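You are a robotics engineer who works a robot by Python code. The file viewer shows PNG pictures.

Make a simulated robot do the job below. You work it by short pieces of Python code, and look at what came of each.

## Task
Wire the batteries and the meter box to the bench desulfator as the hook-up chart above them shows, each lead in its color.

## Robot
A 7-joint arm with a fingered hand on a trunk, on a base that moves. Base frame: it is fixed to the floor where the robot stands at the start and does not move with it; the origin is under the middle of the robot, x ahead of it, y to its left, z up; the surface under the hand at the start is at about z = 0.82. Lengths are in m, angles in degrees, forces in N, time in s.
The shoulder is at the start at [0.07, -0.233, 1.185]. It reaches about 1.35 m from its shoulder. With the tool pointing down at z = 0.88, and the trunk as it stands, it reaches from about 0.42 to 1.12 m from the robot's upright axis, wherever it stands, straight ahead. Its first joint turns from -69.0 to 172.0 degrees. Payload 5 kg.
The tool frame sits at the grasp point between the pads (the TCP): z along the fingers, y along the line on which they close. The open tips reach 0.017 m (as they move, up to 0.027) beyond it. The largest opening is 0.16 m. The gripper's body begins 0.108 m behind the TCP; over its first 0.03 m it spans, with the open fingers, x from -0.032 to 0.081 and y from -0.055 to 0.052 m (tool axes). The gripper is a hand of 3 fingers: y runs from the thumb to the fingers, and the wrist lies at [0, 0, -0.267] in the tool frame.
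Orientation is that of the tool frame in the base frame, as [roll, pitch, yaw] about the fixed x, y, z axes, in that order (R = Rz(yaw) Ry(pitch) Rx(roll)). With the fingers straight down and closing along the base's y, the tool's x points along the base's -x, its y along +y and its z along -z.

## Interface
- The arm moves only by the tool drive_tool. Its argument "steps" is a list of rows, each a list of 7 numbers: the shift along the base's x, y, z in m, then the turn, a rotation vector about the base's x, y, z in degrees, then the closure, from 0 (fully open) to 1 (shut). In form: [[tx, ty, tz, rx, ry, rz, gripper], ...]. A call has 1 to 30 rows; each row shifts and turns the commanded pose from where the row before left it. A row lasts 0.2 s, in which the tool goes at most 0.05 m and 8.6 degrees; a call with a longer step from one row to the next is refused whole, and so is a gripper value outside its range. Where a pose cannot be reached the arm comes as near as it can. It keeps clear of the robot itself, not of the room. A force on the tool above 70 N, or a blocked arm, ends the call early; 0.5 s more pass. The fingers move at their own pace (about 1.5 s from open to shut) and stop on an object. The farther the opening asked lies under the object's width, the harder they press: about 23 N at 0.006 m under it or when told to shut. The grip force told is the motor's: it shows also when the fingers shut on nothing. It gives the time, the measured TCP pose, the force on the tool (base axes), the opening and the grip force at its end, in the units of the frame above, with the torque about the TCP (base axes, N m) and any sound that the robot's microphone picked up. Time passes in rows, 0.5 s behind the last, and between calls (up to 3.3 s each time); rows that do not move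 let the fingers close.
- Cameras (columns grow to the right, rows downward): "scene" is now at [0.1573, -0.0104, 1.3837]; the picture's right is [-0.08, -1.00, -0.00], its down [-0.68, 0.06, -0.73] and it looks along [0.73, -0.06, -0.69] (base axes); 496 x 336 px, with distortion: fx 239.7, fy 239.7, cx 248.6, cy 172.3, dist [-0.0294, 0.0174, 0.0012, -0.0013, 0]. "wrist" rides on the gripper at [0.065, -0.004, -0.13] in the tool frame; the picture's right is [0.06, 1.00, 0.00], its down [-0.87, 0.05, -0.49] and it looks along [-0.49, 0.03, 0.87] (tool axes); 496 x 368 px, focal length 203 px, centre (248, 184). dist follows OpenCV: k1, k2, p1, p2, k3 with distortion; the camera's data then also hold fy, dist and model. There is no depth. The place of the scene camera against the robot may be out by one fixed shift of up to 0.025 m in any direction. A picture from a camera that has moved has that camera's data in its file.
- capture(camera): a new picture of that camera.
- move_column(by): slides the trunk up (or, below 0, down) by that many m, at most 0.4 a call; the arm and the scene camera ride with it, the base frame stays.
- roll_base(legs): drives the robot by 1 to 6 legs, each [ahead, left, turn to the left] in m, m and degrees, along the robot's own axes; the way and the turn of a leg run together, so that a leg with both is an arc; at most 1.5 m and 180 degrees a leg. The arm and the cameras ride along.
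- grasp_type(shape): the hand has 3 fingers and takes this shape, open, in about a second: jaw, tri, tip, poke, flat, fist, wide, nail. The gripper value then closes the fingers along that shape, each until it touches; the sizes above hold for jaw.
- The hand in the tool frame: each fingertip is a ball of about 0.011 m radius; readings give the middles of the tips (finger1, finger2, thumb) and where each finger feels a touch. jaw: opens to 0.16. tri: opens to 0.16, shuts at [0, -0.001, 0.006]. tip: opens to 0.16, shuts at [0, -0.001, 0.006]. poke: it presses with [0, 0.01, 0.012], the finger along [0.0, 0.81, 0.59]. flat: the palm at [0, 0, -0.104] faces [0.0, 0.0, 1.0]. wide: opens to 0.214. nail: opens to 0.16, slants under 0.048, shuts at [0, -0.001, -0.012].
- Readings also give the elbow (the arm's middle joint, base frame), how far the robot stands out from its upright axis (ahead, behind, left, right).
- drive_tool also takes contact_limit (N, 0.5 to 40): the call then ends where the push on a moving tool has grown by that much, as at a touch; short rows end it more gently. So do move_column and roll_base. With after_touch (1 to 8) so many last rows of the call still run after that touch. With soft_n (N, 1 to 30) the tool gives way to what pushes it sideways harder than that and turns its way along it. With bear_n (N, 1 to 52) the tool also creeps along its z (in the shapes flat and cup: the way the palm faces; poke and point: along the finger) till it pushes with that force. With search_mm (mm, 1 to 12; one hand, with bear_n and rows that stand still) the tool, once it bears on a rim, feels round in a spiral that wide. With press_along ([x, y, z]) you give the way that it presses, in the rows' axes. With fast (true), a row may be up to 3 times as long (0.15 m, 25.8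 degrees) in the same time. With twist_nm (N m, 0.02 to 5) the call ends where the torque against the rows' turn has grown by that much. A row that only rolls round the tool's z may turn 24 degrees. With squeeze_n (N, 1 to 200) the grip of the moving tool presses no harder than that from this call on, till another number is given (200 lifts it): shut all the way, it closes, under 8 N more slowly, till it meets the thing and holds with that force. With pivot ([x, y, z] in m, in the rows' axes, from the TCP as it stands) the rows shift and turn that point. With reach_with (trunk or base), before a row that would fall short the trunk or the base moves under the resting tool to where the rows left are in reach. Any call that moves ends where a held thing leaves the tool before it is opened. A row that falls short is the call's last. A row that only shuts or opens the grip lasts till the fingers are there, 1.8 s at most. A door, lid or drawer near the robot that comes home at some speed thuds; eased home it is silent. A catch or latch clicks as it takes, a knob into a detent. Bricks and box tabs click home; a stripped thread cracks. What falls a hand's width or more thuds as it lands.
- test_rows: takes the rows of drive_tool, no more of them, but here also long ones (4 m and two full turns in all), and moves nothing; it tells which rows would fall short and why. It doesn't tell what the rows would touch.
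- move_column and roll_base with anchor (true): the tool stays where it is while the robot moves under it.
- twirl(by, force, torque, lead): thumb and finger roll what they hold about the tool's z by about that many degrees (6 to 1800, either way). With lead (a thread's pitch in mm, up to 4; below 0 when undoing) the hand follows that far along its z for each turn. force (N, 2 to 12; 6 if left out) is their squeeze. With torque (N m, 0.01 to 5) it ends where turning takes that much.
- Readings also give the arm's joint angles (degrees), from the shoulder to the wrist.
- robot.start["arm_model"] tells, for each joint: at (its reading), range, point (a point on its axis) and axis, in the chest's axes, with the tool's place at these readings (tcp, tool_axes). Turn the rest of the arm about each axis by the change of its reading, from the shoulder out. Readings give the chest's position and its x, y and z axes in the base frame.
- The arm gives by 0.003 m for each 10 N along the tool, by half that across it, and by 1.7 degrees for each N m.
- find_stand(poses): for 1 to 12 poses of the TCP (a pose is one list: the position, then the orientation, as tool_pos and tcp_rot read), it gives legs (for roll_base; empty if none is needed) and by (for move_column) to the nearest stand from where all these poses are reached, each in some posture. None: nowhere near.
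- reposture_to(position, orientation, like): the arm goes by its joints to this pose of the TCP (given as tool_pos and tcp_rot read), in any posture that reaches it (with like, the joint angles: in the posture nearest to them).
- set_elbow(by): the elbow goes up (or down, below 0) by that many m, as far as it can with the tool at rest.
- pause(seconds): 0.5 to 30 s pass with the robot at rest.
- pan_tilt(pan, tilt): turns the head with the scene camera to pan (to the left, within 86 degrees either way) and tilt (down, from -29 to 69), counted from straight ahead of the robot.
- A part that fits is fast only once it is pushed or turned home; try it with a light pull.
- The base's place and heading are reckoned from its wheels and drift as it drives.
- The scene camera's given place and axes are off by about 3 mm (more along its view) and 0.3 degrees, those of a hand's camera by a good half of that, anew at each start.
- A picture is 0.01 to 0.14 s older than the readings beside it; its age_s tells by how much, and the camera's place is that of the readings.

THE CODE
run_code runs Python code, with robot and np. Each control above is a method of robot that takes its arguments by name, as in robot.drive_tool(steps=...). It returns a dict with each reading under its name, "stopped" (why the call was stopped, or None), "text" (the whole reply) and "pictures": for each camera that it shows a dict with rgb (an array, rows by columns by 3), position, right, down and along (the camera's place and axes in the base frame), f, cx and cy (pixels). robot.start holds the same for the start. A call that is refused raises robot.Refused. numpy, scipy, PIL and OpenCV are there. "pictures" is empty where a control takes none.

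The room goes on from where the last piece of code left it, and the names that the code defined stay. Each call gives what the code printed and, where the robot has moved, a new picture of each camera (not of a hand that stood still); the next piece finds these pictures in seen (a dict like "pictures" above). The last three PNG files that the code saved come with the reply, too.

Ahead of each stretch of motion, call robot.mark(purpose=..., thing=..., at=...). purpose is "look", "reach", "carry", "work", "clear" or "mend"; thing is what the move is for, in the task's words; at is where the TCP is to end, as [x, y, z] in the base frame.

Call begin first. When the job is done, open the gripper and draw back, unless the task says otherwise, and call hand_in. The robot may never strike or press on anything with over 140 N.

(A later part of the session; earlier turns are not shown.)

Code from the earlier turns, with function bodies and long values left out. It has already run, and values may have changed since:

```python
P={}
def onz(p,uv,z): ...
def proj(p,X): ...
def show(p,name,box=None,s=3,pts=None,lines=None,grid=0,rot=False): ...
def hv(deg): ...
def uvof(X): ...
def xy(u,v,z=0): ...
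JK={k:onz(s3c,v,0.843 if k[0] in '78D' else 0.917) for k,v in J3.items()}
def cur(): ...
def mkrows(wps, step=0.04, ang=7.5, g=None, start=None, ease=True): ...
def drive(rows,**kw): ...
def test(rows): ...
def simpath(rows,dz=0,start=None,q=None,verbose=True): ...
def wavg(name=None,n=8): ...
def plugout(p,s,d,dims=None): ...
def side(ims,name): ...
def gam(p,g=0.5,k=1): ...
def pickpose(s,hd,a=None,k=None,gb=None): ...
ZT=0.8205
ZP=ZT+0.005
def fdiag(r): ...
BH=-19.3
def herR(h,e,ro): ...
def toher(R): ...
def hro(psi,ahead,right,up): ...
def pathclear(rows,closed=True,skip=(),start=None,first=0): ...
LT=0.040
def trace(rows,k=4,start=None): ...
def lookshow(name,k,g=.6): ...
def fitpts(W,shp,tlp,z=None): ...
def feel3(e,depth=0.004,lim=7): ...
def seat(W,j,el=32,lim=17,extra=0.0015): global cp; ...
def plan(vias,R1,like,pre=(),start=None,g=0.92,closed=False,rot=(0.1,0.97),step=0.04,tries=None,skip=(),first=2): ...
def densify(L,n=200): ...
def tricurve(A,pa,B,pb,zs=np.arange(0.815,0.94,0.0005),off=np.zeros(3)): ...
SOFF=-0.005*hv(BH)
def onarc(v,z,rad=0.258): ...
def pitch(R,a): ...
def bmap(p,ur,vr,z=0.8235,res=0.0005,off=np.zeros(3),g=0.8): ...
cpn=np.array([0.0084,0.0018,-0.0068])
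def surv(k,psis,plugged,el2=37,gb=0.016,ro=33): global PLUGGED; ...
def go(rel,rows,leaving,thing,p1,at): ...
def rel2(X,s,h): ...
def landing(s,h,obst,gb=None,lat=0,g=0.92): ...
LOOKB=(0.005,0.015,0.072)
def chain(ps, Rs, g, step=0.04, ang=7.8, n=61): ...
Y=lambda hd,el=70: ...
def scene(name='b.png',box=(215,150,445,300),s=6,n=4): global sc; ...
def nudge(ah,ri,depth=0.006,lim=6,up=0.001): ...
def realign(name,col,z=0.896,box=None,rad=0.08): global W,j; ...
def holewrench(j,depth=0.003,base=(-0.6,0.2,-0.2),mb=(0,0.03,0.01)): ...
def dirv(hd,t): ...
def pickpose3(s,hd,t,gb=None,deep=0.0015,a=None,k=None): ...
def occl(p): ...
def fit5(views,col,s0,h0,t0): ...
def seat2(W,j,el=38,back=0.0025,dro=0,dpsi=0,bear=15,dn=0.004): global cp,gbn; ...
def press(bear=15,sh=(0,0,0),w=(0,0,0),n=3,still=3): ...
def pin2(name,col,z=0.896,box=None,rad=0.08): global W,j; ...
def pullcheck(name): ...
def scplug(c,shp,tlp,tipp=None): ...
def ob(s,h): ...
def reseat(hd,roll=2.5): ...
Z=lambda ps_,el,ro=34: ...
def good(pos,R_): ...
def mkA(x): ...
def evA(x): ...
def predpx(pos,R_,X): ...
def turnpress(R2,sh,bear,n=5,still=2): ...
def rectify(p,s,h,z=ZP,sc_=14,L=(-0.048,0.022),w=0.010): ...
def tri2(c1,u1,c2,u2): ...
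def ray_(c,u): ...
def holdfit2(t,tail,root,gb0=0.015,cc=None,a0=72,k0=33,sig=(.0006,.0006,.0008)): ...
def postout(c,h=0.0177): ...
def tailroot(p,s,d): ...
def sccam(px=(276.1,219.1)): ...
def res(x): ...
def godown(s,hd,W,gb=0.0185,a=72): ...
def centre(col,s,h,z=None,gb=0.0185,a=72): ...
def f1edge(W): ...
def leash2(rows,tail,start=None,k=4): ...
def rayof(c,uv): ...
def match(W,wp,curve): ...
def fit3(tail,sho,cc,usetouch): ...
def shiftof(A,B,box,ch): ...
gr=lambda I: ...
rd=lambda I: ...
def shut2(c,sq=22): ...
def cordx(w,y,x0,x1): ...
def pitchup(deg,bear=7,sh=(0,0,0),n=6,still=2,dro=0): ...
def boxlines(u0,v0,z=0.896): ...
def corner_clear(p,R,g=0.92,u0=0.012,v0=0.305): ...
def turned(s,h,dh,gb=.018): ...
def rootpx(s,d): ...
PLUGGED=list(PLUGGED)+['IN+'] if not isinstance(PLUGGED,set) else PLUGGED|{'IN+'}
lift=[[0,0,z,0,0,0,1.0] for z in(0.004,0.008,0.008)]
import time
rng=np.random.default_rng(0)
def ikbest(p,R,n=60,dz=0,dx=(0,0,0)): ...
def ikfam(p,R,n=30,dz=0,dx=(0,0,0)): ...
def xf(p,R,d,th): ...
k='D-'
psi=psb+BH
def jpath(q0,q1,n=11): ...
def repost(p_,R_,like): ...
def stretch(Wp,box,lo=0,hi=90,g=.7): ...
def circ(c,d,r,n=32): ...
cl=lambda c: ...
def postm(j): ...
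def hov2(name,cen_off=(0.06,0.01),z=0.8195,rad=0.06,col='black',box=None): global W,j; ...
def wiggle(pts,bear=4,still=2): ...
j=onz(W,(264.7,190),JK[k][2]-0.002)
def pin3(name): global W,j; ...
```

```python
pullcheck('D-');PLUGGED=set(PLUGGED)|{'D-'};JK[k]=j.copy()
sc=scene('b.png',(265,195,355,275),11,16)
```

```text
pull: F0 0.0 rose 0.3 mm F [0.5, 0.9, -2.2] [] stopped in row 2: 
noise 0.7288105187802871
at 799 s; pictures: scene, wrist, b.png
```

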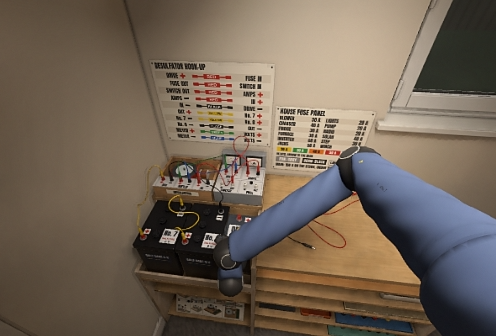

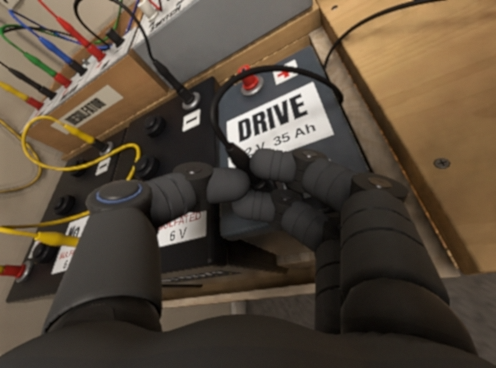

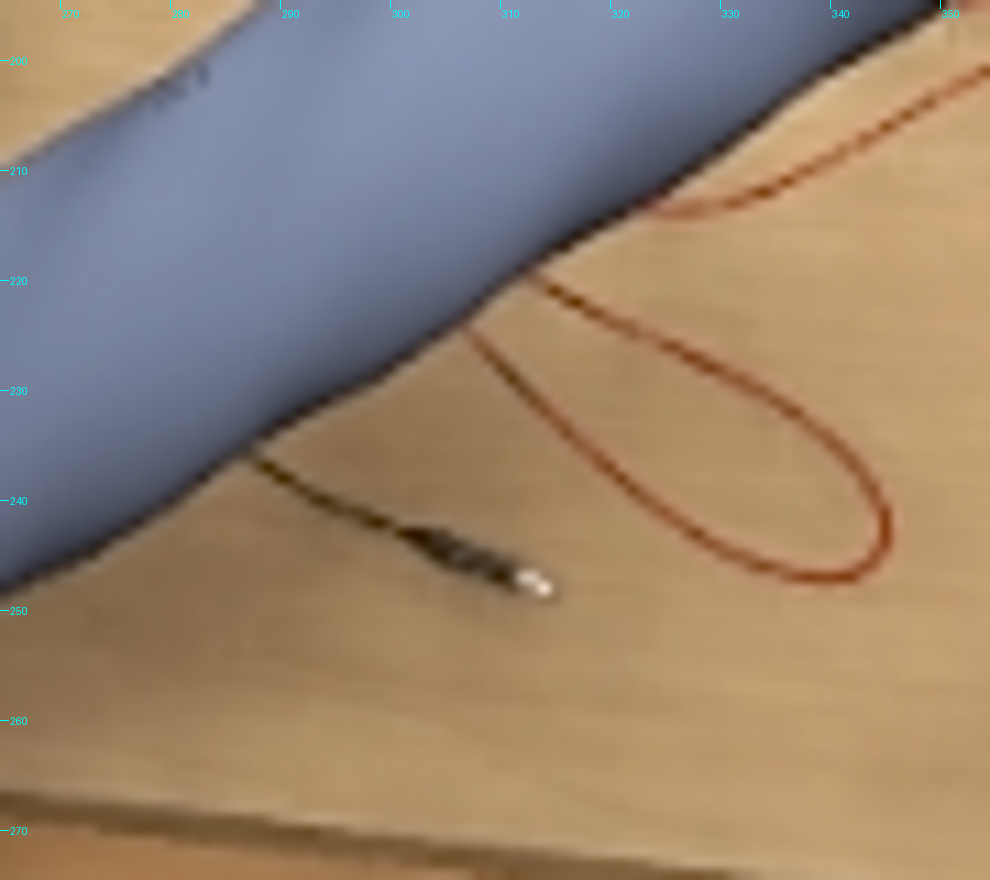

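```python
s,h=scplug(sc,(311.3,246.8),(301.3,243),(314.8,248.2))
p,R=cur();p1=p+hro(toher(R)[0],-0.016,0,0.024)
rel=[[0,0,0,0,0,0,0.955]]+mkrows([(p1,R,0.955)],step=0.012,ease=False)
print(pathclear(rel,False,('D-',),(p,R),0)[1])
pp,Rp=pickpose(s,h,a=70,gb=.018);at=pp+[0,0,0.04]-0.008*hv(h);lk=ikfam(pp,Rp);print(lk)
vias=[xy(0.08,0.02,0.93),xy(0.0,0.02,1.01),xy(-0.13,0.07,0.97),at]
rows=plan(vias,Rp,lk[0],pre=rel,start=(p1,R));trace(rows,2,(p1,R))
```

```text
[-0.207  0.106  0.825] hd -109 len 42
('cap', (0.1012, 'thm'))
([86, 37, -128, 92, -70, -3, -140], 14)
bulge [40.  0.  0.] rows 18 q [  90.   37. -129.   95.  -71.   -1. -138.] err 0.000 margin 2 clear 85
bulge [ 0.  0. 40.] rows 21 q [  91.   37. -130.   95.  -71.   -1. -138.] err 0.139 margin 0 clear 68
bulge [20.  0.  0.] rows 16 q [ 97. -23. 141.  99.  30.  16. -90.] err 1.213 margin 0 clear 91
22 every row is in reach
fingertips at the last pose, as now bent (base frame): [[0.721, 0.075, 0.872], [0.69, 0.078, 0.882], [0.701, 0.092, 0.875]]
   1 [0.09 0.03 0.91] head 12 el 31 roll 36
   3 [0.05 0.01 0.97] head 26 el 40 roll 46
   5 [0.01 0.02 1.01] head 42 el 47 roll 52
   7 [-0.04  0.03  1.01] head 57 el 54 roll 54
   9 [-0.08  0.05  0.99] head 67 el 63 roll 53
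   11 [-0.12  0.07  0.97] head 78 el 75 roll 54
   13 [-0.15  0.08  0.95] head 121 el 87 roll 91
   15 [-0.17  0.09  0.91] head -114 el 78 roll -148
   17 [-0.19  0.11  0.86] head -109 el 70 roll -144
at 799 s; pictures: scene, wrist
```

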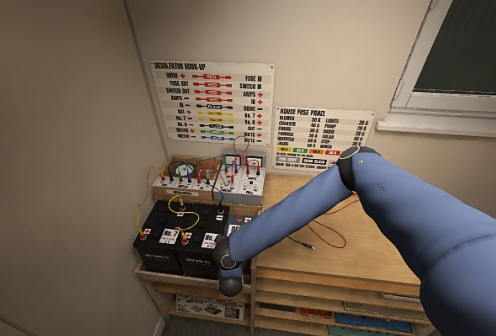

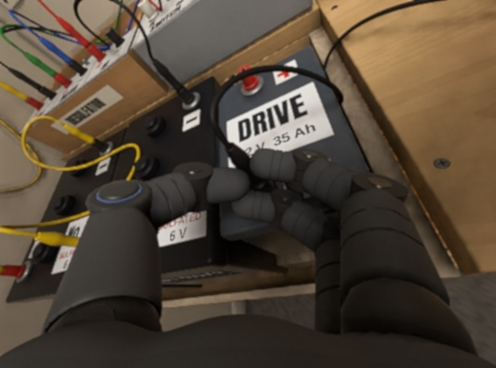

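```python
qr=simpath(rel,verbose=False)[0];t0=time.time();out=[]
while time.time()-t0<25:
    x1=[rng.uniform(-5,25),rng.uniform(35,55),rng.uniform(25,55)];x2=[rng.uniform(0,60),rng.uniform(55,85),rng.uniform(20,60)]
    x3=[rng.uniform(40,75),rng.uniform(85,105),34];v=rng.uniform(0.02,0.09)
    ps2=[p1,xy(0.08,0.025,0.94),xy(-0.01,v,1.01),xy(-0.13,0.085,0.96),at];Rs2=[R,Z(*x1),Z(*x2),Z(*x3),Rp]
    r_=chain(ps2,Rs2,0.92);q2,w=simpath(r_,start=(p1,R),q=qr,verbose=False)
    out.append((-1000*w[0]+min(w[1],12)-0.7*len(r_),np.round(x1+x2+x3),len(r_),np.round(q2),np.round(w,3),r_))
out.sort(key=lambda x:-x[0]);print(len(out))
for o in out[:4]:print(o[:5])
rows=out[0][5];test(rel+rows);print(pathclear(rows,False,(),(p1,R),2)[1]);trace(rows,2,(p1,R))
```

```text
229
(np.float64(1.499999910052642), array([23., 45., 39., 37., 64., 38., 48., 93., 34.]), 15, array([  91.,   37., -130.,   95.,  -71.,   -1., -138.]), array([ 0.   , 13.287]))
(np.float64(0.7999996925932855), array([25., 43., 35., 29., 79., 27., 60., 98., 34.]), 16, array([  91.,   37., -130.,   95.,  -71.,   -1., -138.]), array([ 0.   , 13.424]))
(np.float64(0.7999965152419914), array([ 25.,  51.,  52.,  36.,  74.,  38.,  44., 100.,  34.]), 16, array([  91.,   37., -130.,   95.,  -70.,   -1., -138.]), array([ 0.  , 13.62]))
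(np.float64(0.7999947529462244), array([23., 49., 46., 47., 70., 30., 58., 94., 34.]), 16, array([  90.,   37., -130.,   95.,  -71.,   -1., -138.]), array([ 0.   , 13.183]))
19 every row is in reach
fingertips at the last pose, as now bent (base frame): [[0.72, 0.075, 0.872], [0.69, 0.078, 0.882], [0.701, 0.092, 0.875]]
('D-plug', (0.0768, 'thn'))
   1 [0.09 0.04 0.91] head 18 el 39 roll 37
   3 [0.06 0.02 0.97] head 28 el 50 roll 40
   5 [0.   0.02 1.01] head 36 el 61 roll 38
   7 [-0.05  0.05  1.  ] head 42 el 75 roll 37
   9 [-0.11  0.08  0.97] head 55 el 88 roll 44
   11 [-0.15  0.09  0.93] head -122 el 81 roll -142
   13 [-0.18  0.1   0.88] head -111 el 72 roll -143
   14 [-0.19  0.11  0.86] head -109 el 70 roll -144
at 799 s; pictures: scene, wrist
```

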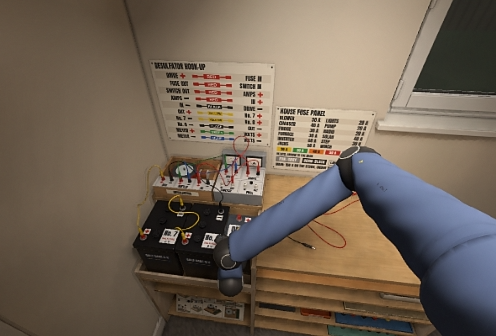

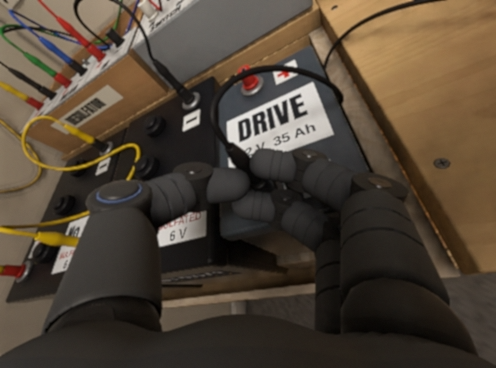

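```python
r=go(rel,rows,"black plug in DRIVE minus","black lead, second plug",p1,pp)
W=wavg('b2e',10)
side([show(gam(W,.6),None,(195,105,305,215),9,grid=10)],'a.png');print(proj(W,s),proj(W,s-LT*hv(h)))
sc=scene('b.png',(190,160,300,270),9,10)
```

```text
pos [0.757, 0.3775, 0.8747] rot [-134.5, -46.0, -63.4] F [-0.3, 0.0, 0.1] M [0.01, 0.0, 0.0] open 0.0069 gf 0.0 q [66.1, 25.9, -114.5, 110.5, -58.0, -93.1, -60.9] STOP: None
    fingertips: [[0.0156, 0.0143, -0.0123], [-0.015, 0.0135, -0.0121], [-0.0004, -0.0158, -0.0129]]
    joints allow a turn about the tool's z of: [310.0, -120.0]
pos [0.6998, 0.0818, 0.8647] rot [167.6, 16.0, 14.0] F [-0.6, 0.3, -0.1] M [0.02, -0.01, 0.01] open 0.0118 gf 0.0 q [92.6, 35.7, -132.5, 97.1, -69.2, -0.3, -135.7] STOP: None
    fingertips: [[0.0159, 0.0174, -0.0127], [-0.015, 0.0171, -0.0122], [-0.0002, -0.0185, -0.0127]]
    joints allow a turn about the tool's z of: [310.0, -40.0]
[252.8889 151.8633] [227.8948 119.3143]
noise 0.7064380646702987
at 805 s; pictures: scene, wrist, a.png, b.png
```

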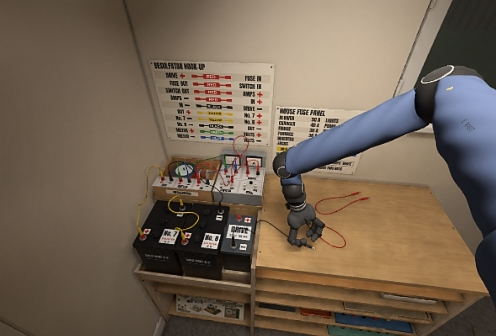

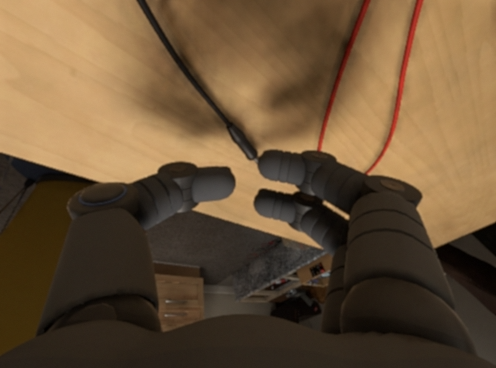

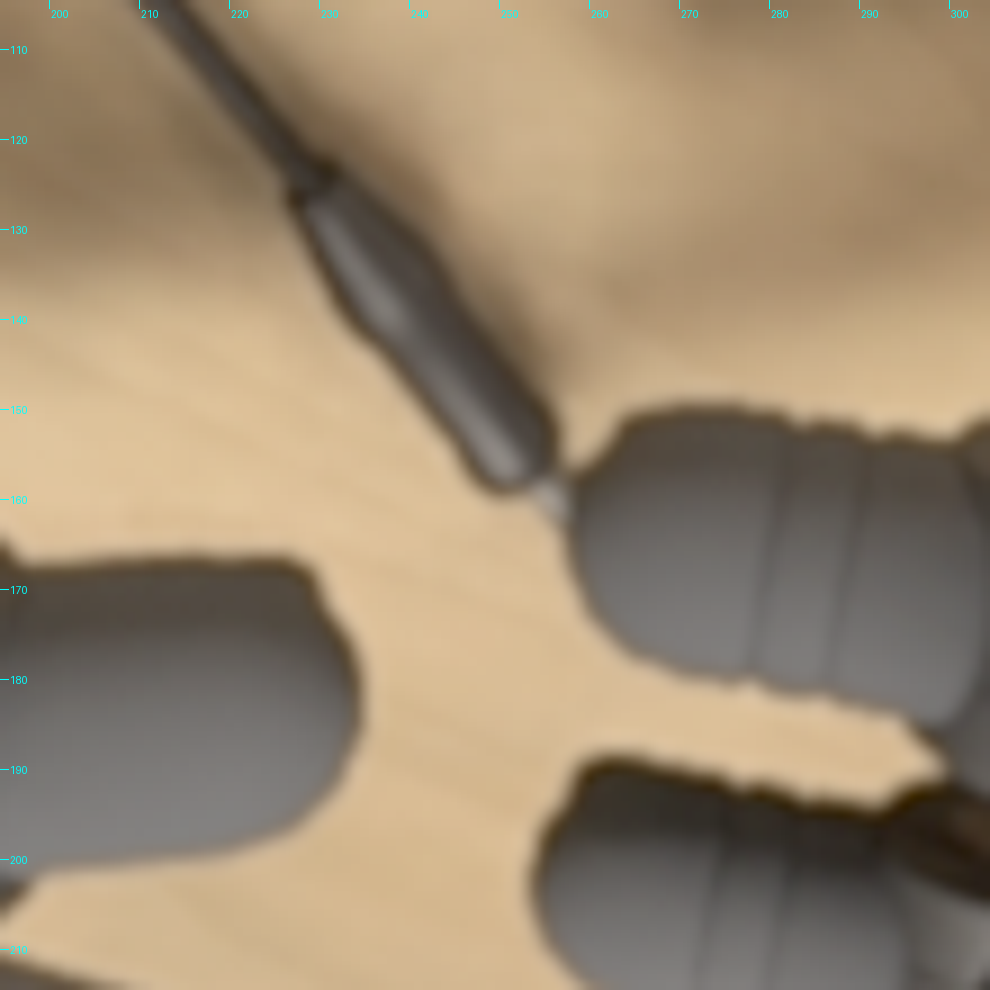

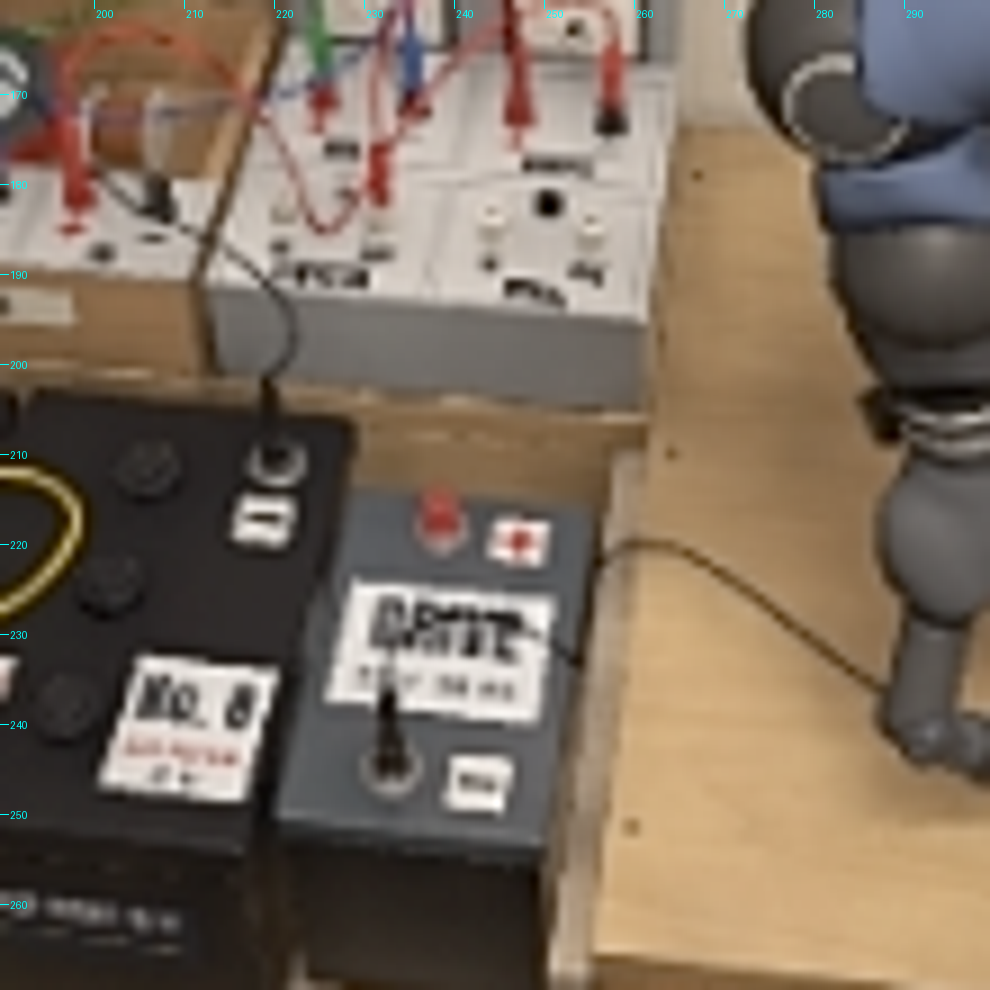

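```python
s,h=fitpts(W,(253,156),(229,124.5),z=ZP-0.001);s[2]=ZP
a1,a2=onz(W,(322,140),ZT),onz(W,(345,50),ZT);print(landing(s,h,[(a1+(a1-a2)*0.6,a2,0.002)],gb=.018))
godown(s,h,W,gb=.018,a=70)
W=wavg('b2g',10);s2,h2=s,h
side([show(gam(W,.6),None,(205,120,295,210),12,grid=10,lines=list(plugout(W,s-[0,0,0.001],hv(h))))],'a.png')
pp,Rp=pickpose(s,h,a=70,gb=.018);c=pp-W['tp'];print('correction along %.1f left %.1f z %.1f'%(c@hv(h)*1e3,c@hv(h+90)*1e3,c[2]*1e3))
```

```text
fitpts [-0.211  0.102  0.824] bench hd -109.5 length 40.4
[(np.float64(32.9), 'f1m')]
pos [0.693, 0.0696, 0.8243] rot [168.2, 15.8, 13.6] F [-0.4, 0.5, 0.4] M [0.01, 0.0, -0.01] open 0.0119 gf 0.1 q [87.6, 37.4, -129.5, 94.4, -69.1, -3.3, -138.0] STOP: stopped in row 9: the force on the tool changed by as much as was asked; the commanded pose now lies on the row's line, as far along as the tool got
    fingertips: [[0.0159, 0.0174, -0.0127], [-0.015, 0.0171, -0.0122], [-0.0002, -0.0185, -0.0127]]
    touch: [-, -, [0.0072, -0.0202, -0.0011]]
    joints allow a turn about the tool's z of: [310.0, -40.0]
    stopped in row 9: the force on the tool changed by as much as was asked; the commanded pose now lies on the row's line, as far along as the tool got
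    f1 z 0.8354 
    f2 z 0.8432 
    th z 0.8327 ('touch rel', array([ 0.004 ,  0.0002, -0.0133]), 'z 0.8194')
off target [ 0.0006 -0.0011  0.0011]
correction along -0.9 left -1.7 z -0.8
at 808 s; pictures: scene, wrist, a.png
```

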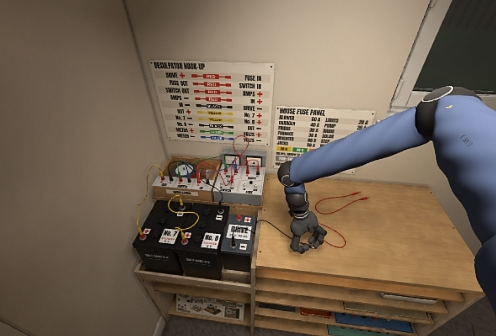

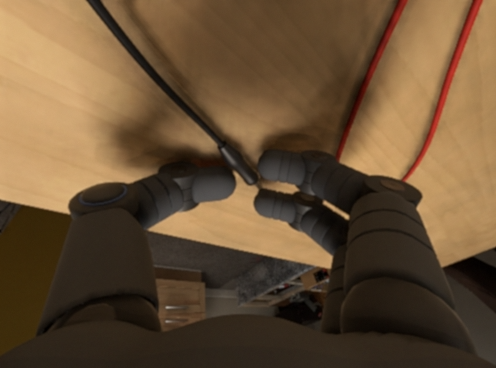

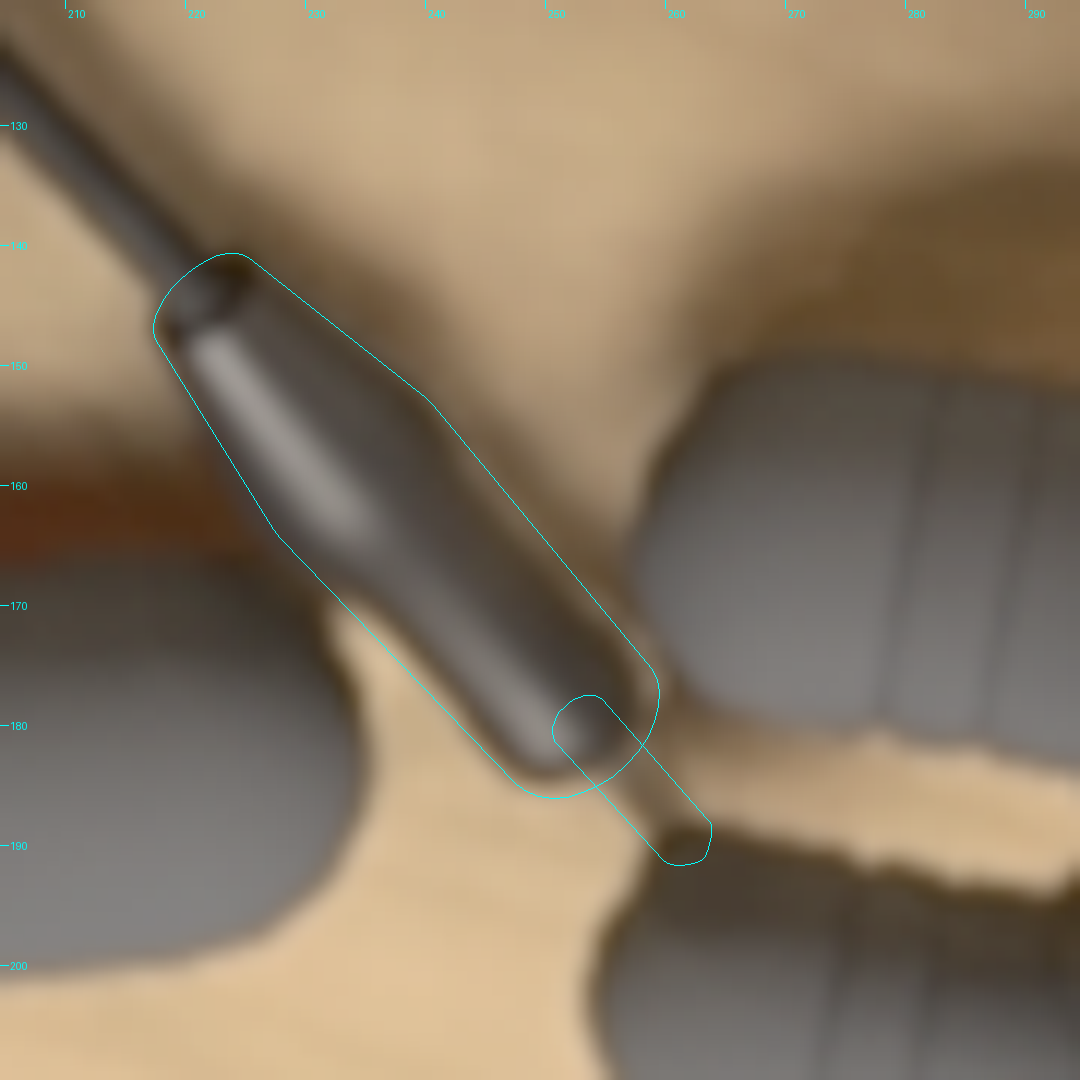

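```python
c=-0.0013*hv(h)-0.0022*hv(h+90)
def shut3(c,extra=0.0,sq=22):
    a=[float(c[0])/2,float(c[1])/2]
    rows=[[*a,-0.0012-extra/2,0,0,0,0.95],[*a,-0.001-extra/2,0,0,0,0.98],[0,0,-0.0003,0,0,0,1.0],[0,0,0,0,0,0,1.0],[0,0,0,0,0,0,1.0],[0,0,0,0,0,0,1.0]]
    r=drive(rows,squeeze_n=sq);fdiag(r);ft=np.array(r['fingertips']);print('GAP %.4f'%(ft[0,1]-ft[2,1]));return r
r=shut3(c,0.0008)
W=wavg('b2i',10)
side([show(gam(W,.5),None,(215,125,290,205),12,grid=5)],'a.png')
```

```text
pos [0.693, 0.0711, 0.8208] rot [168.1, 15.7, 13.6] F [0.9, -0.1, 3.3] M [0.0, -0.05, 0.0] open 0.0024 gf 19.0 q [87.4, 37.2, -129.5, 94.4, -68.9, -3.5, -137.8] STOP: None
    mean force: [0.25, 0.39, 2.05]
    fingertips: [[0.0152, 0.0136, -0.0135], [-0.015, 0.0061, -0.0164], [0.0007, -0.0099, -0.0149]]
    touch: [[0.0128, 0.0057, -0.0046], -, [0.006, -0.0024, -0.0076]]
    joints allow a turn about the tool's z of: [310.0, -40.0]
    f1 z 0.8321 ('touch rel', array([-0.0064,  0.0045, -0.0093]), 'z 0.8228')
    f2 z 0.8415 
    th z 0.8327 ('touch rel', array([ 0.0056, -0.0078, -0.0068]), 'z 0.8259')
GAP 0.0235
at 810 s; pictures: scene, wrist, a.png
```

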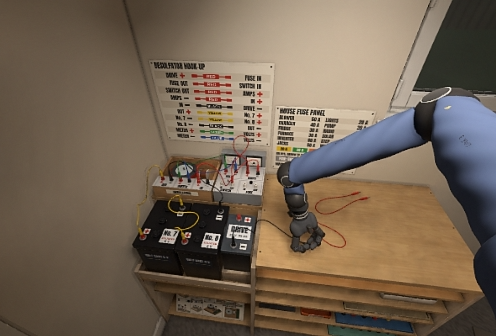

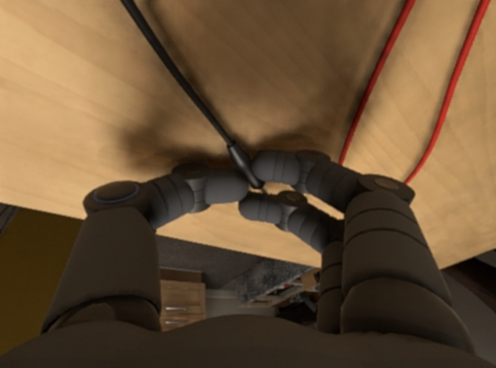

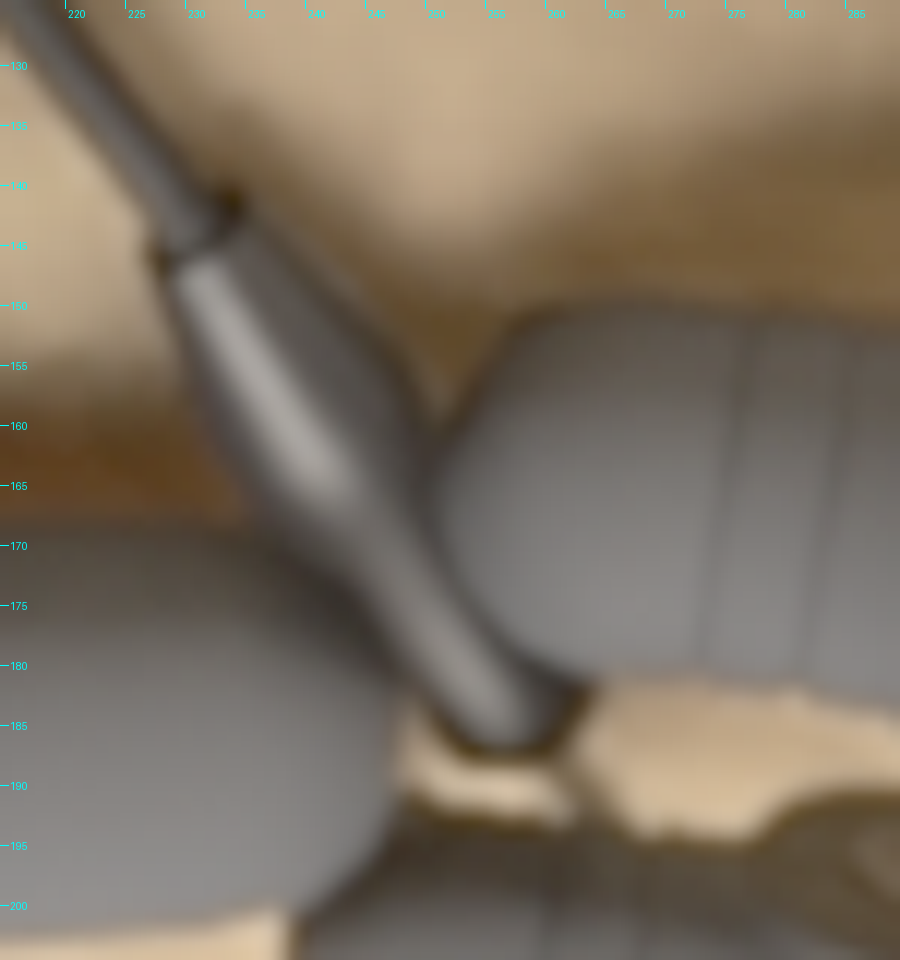

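```python
sc=scene('b.png',(185,150,250,215),15,24)
side([show(gam(P['b2f7'],.7),None,(85,0,245,130),8,grid=10)],'a.png')
print(P['b2f7']['position'],sc['position'])
```

```text
noise 0.7408405476076855
[0.6671 0.3568 0.9603] [0.2094 0.4246 1.6717]
at 810 s; pictures: b.png, a.png
```

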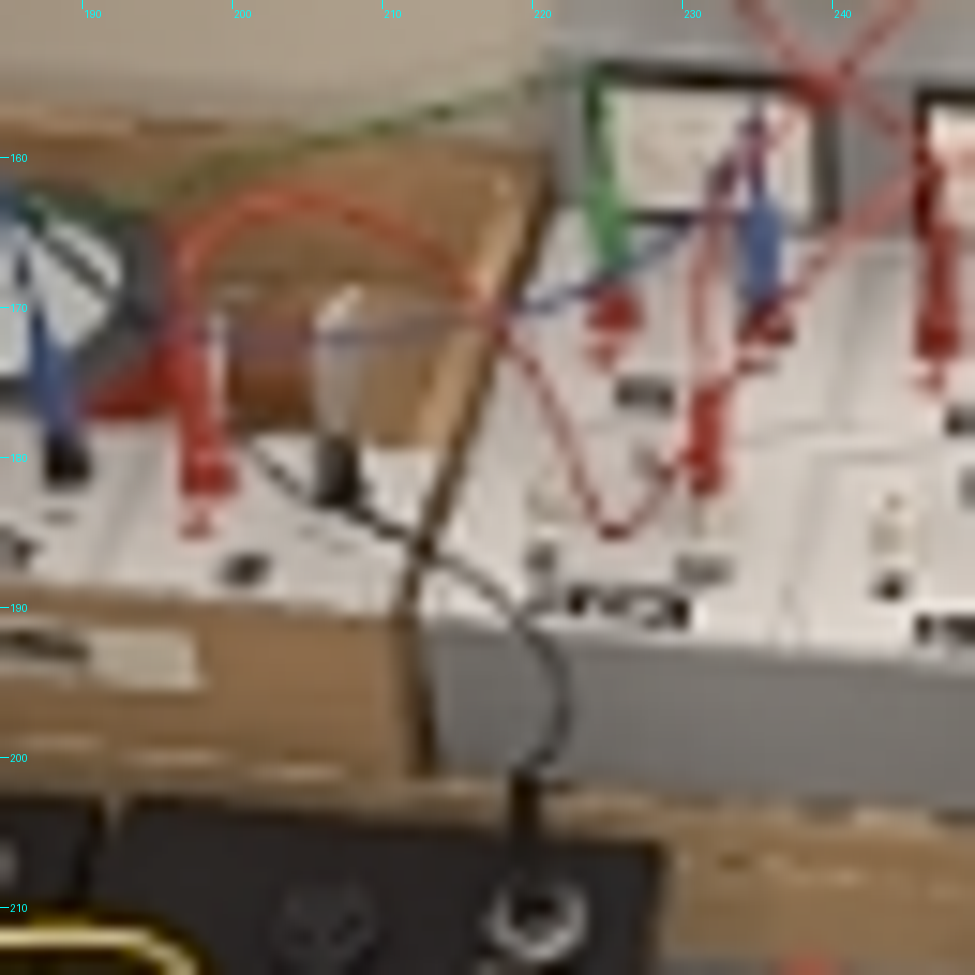

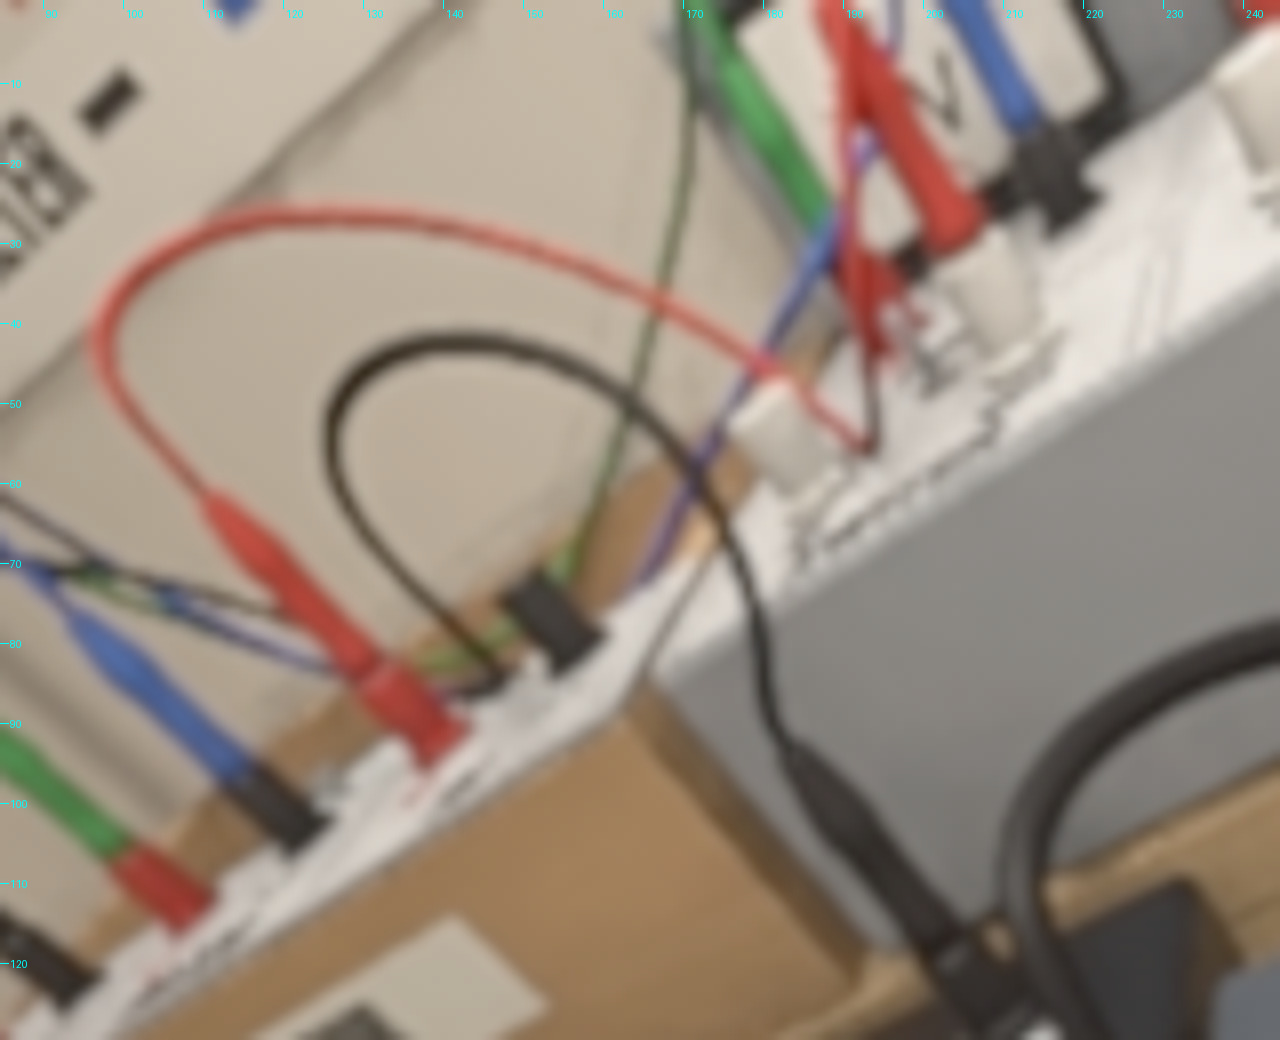

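```python
def tricurve(c1,L1,c2,L2,n=60):
    L2=np.array(L2,float);t=np.r_[0,np.cumsum(np.linalg.norm(np.diff(L2,axis=0),axis=1))];tt=np.linspace(0,t[-1],n*3);D=np.c_[np.interp(tt,t,L2[:,0]),np.interp(tt,t,L2[:,1])];o=[]
    for u in L1:
        r_=[tri2(c1,u,c2,v) for v in D];i=int(np.argmin([x[1] for x in r_]));o.append(r_[i][0]);print(u,np.round(uvof(r_[i][0]),3),'%.1f'%r_[i][1],np.round(D[i]))
    return np.array(o)
Wq=P['b2f7'];sc2=dict(sc);sc2['position']=np.array(sc['position'])+SOFF
print('check IN- top',np.round(uvof(tri2(Wq,(150,72.5),sc2,(207,179.5))[0]),3),np.round(uvof(JK['IN-']),3))
print('red');RC=tricurve(Wq,[(98,45),(103,34),(115,27),(130,26.5),(145,29),(160,34.5),(175,42.5),(186,50),(193,56)],sc2,[(196.5,168),(198,165.3),(201,163.3),(205,162.7),(210,164.5),(215,168),(219,173),(222,178),(224,183),(226,185)])
print('black');BC=tricurve(Wq,[(146,84),(135,72),(127,60),(128,48),(140,42.5),(155,45.5),(168,55),(177,69),(181,87)],sc2,[(198,176.5),(201,179),(204,182),(208,183.7),(213,186.5),(217,189),(220,192),(222,196),(221,199),(219.5,201)])
```

```text
check IN- top [0.282 0.361 0.913] [0.279 0.355 0.914]
red
(98, 45) [0.323 0.363 0.982] 0.1 [197. 167.]
(103, 34) [0.314 0.381 0.988] 0.1 [200. 164.]
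(115, 27) [0.297 0.396 0.986] 0.1 [204. 163.]
(130, 26.5) [0.278 0.403 0.975] 0.2 [209. 164.]
(145, 29) [0.259 0.405 0.96 ] 0.2 [213. 166.]
(160, 34.5) [0.241 0.4   0.943] 0.1 [217. 170.]
(175, 42.5) [0.222 0.388 0.923] 0.1 [220. 175.]
(186, 50) [0.204 0.364 0.909] 0.0 [223. 181.]
(193, 56) [0.198 0.361 0.897] 0.1 [224. 183.]
black
(146, 84) [0.302 0.358 0.903] 0.1 [203. 181.]
(135, 72) [0.279 0.321 0.929] 0.2 [205. 182.]
(127, 60) [0.259 0.296 0.948] 0.1 [207. 183.]
(128, 48) [0.231 0.273 0.957] 0.0 [212. 186.]
(140, 42.5) [0.175 0.201 0.955] 0.0 [221. 199.]
(155, 45.5) [0.18  0.232 0.945] 0.0 [222. 195.]
(168, 55) [0.181 0.243 0.931] 1.7 [222. 196.]
(177, 69) [0.201 0.286 0.907] 0.0 [220. 192.]
(181, 87) [0.249 0.357 0.869] 0.0 [214. 187.]
at 810 s; pictures: none, as the robot has not moved
```

```python
k='IN-';surv(k,[28,31,34,37,40],PLUGGED,el2=38,gb=0.014)
psb=34;psi=psb+BH;Rl=herR(psi,21,34);pl=JK[k]+[0,0,0.032]-Rl@cpn+hro(psi,*LOOKB)
p,R=cur();p1=p+[0,0,0.02]
ps=[p1,xy(-0.14,0.15,1.02),xy(0.0,0.21,1.19),xy(0.14,0.27,1.2),xy(0.245,0.335,1.12),pl]
Rs=[R,Z(72,100),Z(72,80),Z(62,55),Z(45,32),Rl]
rows=chain(ps,Rs,1.0);print(len(rows));simpath(lift+rows);test(lift+rows);print(pathclear(lift+rows,True,(),(p,R),0)[1],uvof(pl))
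```

```text
IN- 28 | entry boxes:1(f2p) IN+plug:10(thm) SWI:10(f1m) | home boxes:2(f2m) IN+plug:4(thm) SWI:11(f1m) | open boxes:-4(f2m) IN+plug:2(thm)
IN- 31 | entry boxes:1(f2p) SWI:9(f1p) IN+plug:12(thm) | home boxes:2(f2m) IN+plug:6(thm) SWI:10(f1m) | open boxes:-4(f2m) IN+plug:4(thm)
IN- 34 | entry boxes:1(f2p) SWI:7(f1p) IN+plug:14(thm) | home boxes:2(f2m) IN+plug:8(thm) SWI:9(f1m) | open boxes:-4(f2m) IN+plug:6(thm)
IN- 37 | entry boxes:1(f2p) SWI:6(f1p) IN+plug:16(thm) | home boxes:2(f2m) SWI:9(f1m) IN+plug:10(thm) | open boxes:-4(f2m) SWI:6(f1m)
IN- 40 | entry boxes:1(f2p) SWI:6(f1p) IN+plug:17(thm) | home boxes:2(f2m) SWI:9(f1m) IN+plug:11(thm) | open boxes:-4(f2m) SWI:6(f2m)
23
   [  87.   37. -129.   94.  -69.   -3. -139.] 0.0 15
   [  87.   38. -128.   94.  -70.   -3. -138.] 0.0 14
   [  88.   38. -128.   95.  -70.   -3. -138.] 0.0 14
   [  90.   39. -128.   96.  -71.   -2. -138.] 0.0 13
   [  93.   40. -128.   98.  -71.   -1. -139.] 0.0 13
   [  97.   40. -128.  100.  -71.    1. -139.] 0.0 13
   [ 100.   40. -128.  101.  -71.    3. -140.] 0.0 13
   [ 103.   41. -128.  102.  -71.    5. -140.] 0.0 13
   [ 106.   41. -128.  102.  -70.    7. -141.] 0.0 14
   [ 109.   40. -128.  103.  -70.   10. -141.] 0.0 14
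   [ 112.   40. -127.  103.  -69.   12. -141.] 0.0 15
   [ 114.   40. -126.  102.  -68.   13. -141.] 0.0 16
   [ 115.   40. -125.  102.  -66.   15. -140.] 0.0 18
   [ 115.   40. -123.  101.  -64.   15. -139.] 0.0 20
   [ 114.   41. -120.  101.  -60.   13. -137.] 0.0 24
   [ 111.   41. -117.  100.  -55.   10. -135.] 0.0 29
   [ 108.   42. -114.  100.  -51.    6. -133.] 0.0 33
   [ 105.   42. -111.  100.  -46.    1. -131.] 0.0 36
   [ 101.   42. -109.  100.  -41.   -5. -129.] 0.0 38
   [  97.   41. -107.   99.  -35.  -13. -128.] 0.0 40
   [  92.   39. -105.   98.  -29.  -20. -129.] 0.0 42
   [  87.   38. -105.   96.  -21.  -27. -131.] 0.0 41
   [  83.   35. -105.   93.  -12.  -34. -134.] 0.0 38
   [  79.   33. -106.   90.   -3.  -38. -138.] 0.0 34
   [  76.   30. -109.   86.    5.  -40. -140.] 0.0 32
   [  75.   28. -111.   84.   10.  -42. -141.] 0.0 31
26 every row is in reach
fingertips at the last pose, as now bent (base frame): [[1.098, 0.414, 1.02], [1.082, 0.433, 1.001], [1.089, 0.44, 1.021]]
('SWOplug', (0.0506, 'f2p')) [0.2773 0.368  1.0097]
at 810 s; pictures: scene, wrist
```

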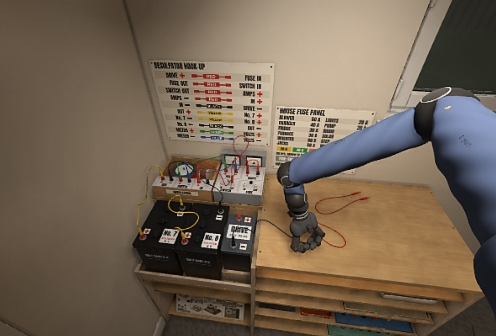

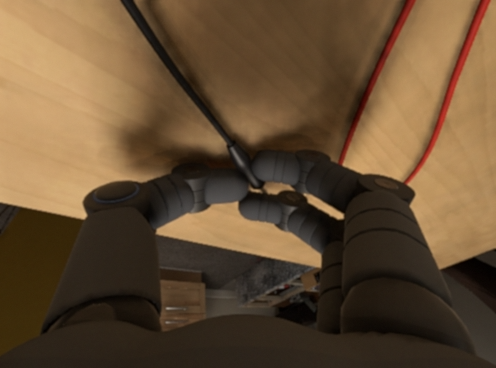

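```python
robot.mark(purpose="carry", thing="black lead to IN minus", at=list(map(float,JK[k]+[0,0,0.03])))
r=drive(lift+rows)
W=lookshow('b2look2',k,g=.5)
sc=scene('b.png',(165,130,295,270),7,10)
```

```text
pos [1.1031, 0.4349, 1.0094] rot [-125.2, -50.5, -46.8] F [0.1, 0.4, -0.7] M [-0.04, 0.0, -0.02] open 0.0 gf 9.6 q [75.9, 28.3, -111.4, 84.9, 9.3, -42.4, -140.3] STOP: None
    fingertips: [[0.0148, 0.0121, -0.0109], [-0.0153, 0.0052, -0.0143], [-0.0004, -0.0093, -0.0129]]
    touch: [[0.0106, 0.0048, -0.0079], -, [0.0054, -0.0015, -0.008]]
    joints allow a turn about the tool's z of: [280.0, -60.0]
jack predicted [283.0914 235.8087]
noise 0.7061006749796233
at 816 s; pictures: scene, wrist, a.png, b.png
```

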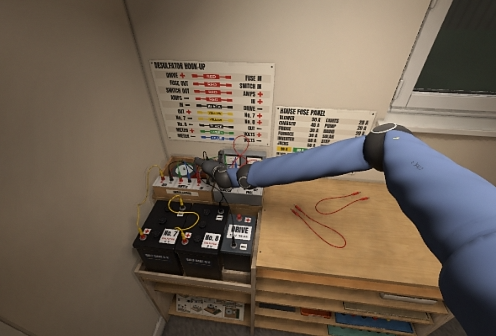

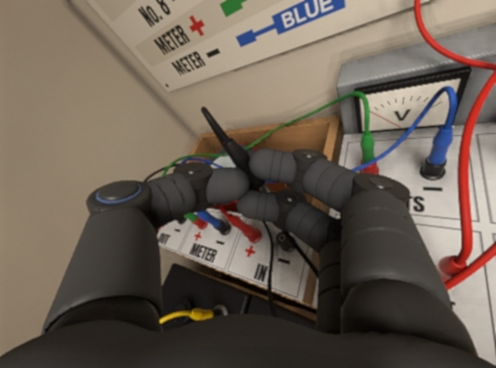

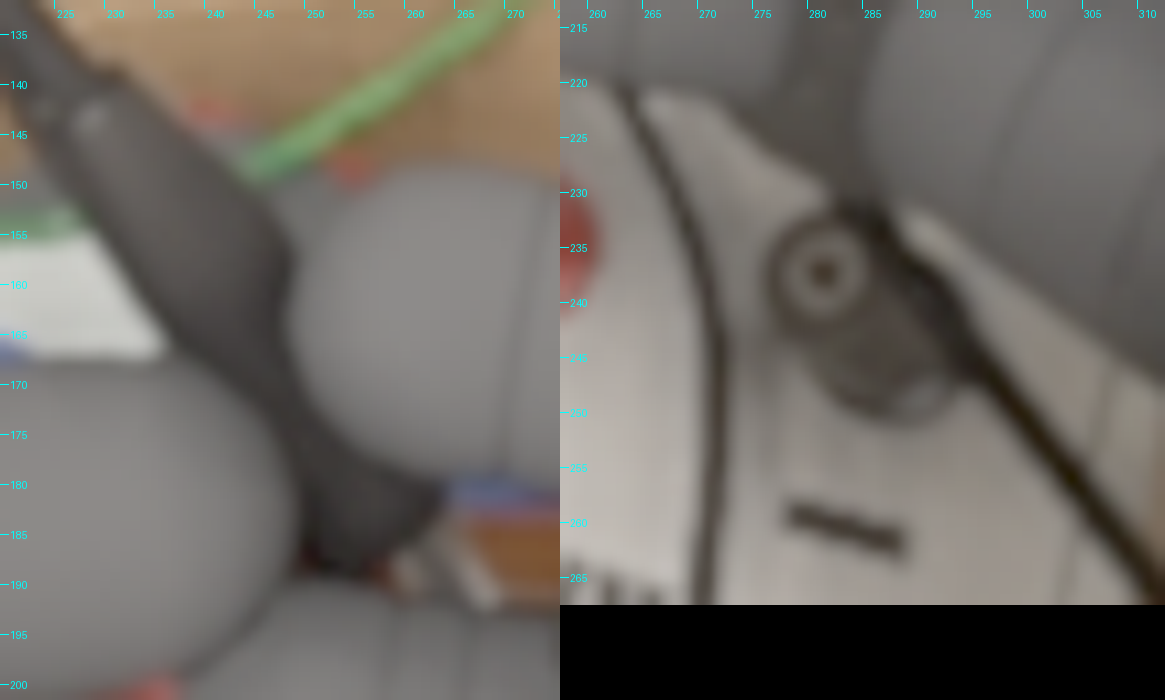

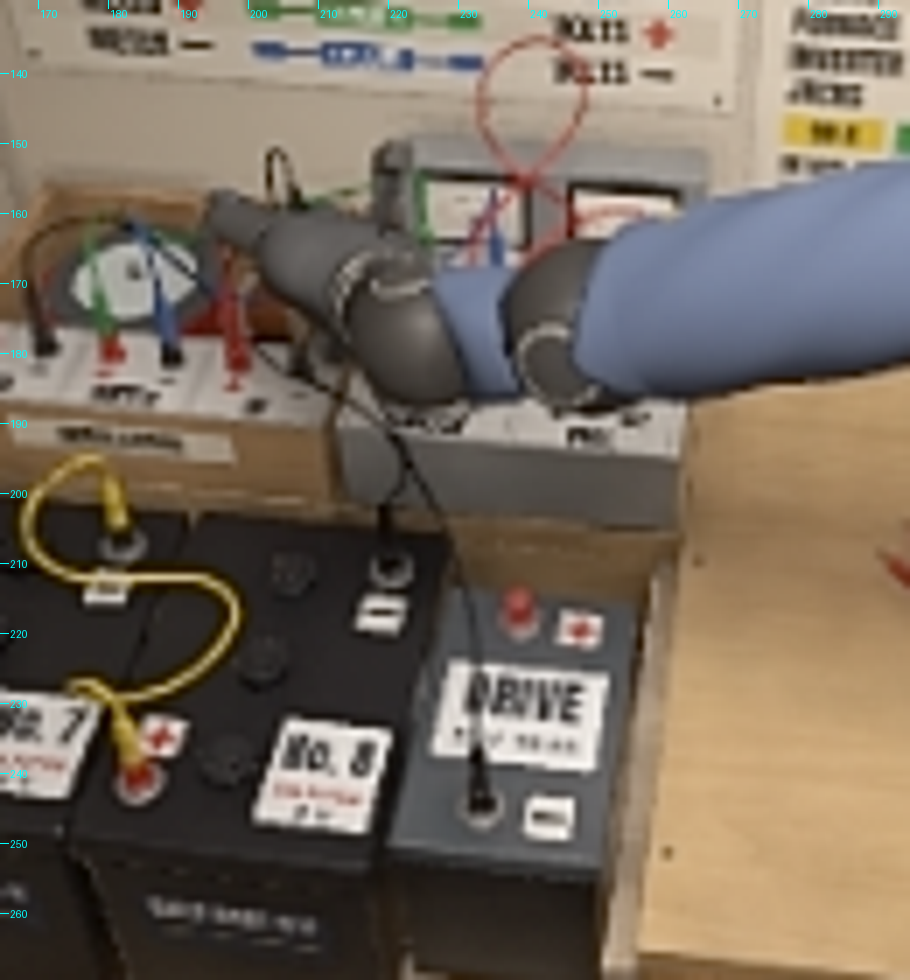

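```python
sc2=dict(sc);sc2['position']=np.array(sc['position'])+SOFF
side([show(gam(W,.5),None,(170,90,350,330),4.5,grid=20)],'a.png')
sc=scene('b.png',(190,145,240,200),17,24);sc2=dict(sc);sc2['position']=np.array(sc['position'])+SOFF
L=[(233,230),(232,215),(228,203),(222,193),(216,183),(210,174),(206,168),(203.5,160)]
NC=tricurve(W,[(285,231),(297,247),(312,267)],sc2,L)
print([np.round(proj(W,x)) for x in BC[:4]])
```

```text
noise 0.7410588961794122
(285, 231) [0.259 0.348 0.959] 0.2 [210. 174.]
(297, 247) [0.249 0.339 0.95 ] 0.4 [212. 177.]
(312, 267) [0.237 0.329 0.94 ] 0.3 [214. 180.]
[array([269., 233.]), array([269., 266.]), array([272., 301.]), array([297., 359.])]
at 816 s; pictures: a.png, b.png
```

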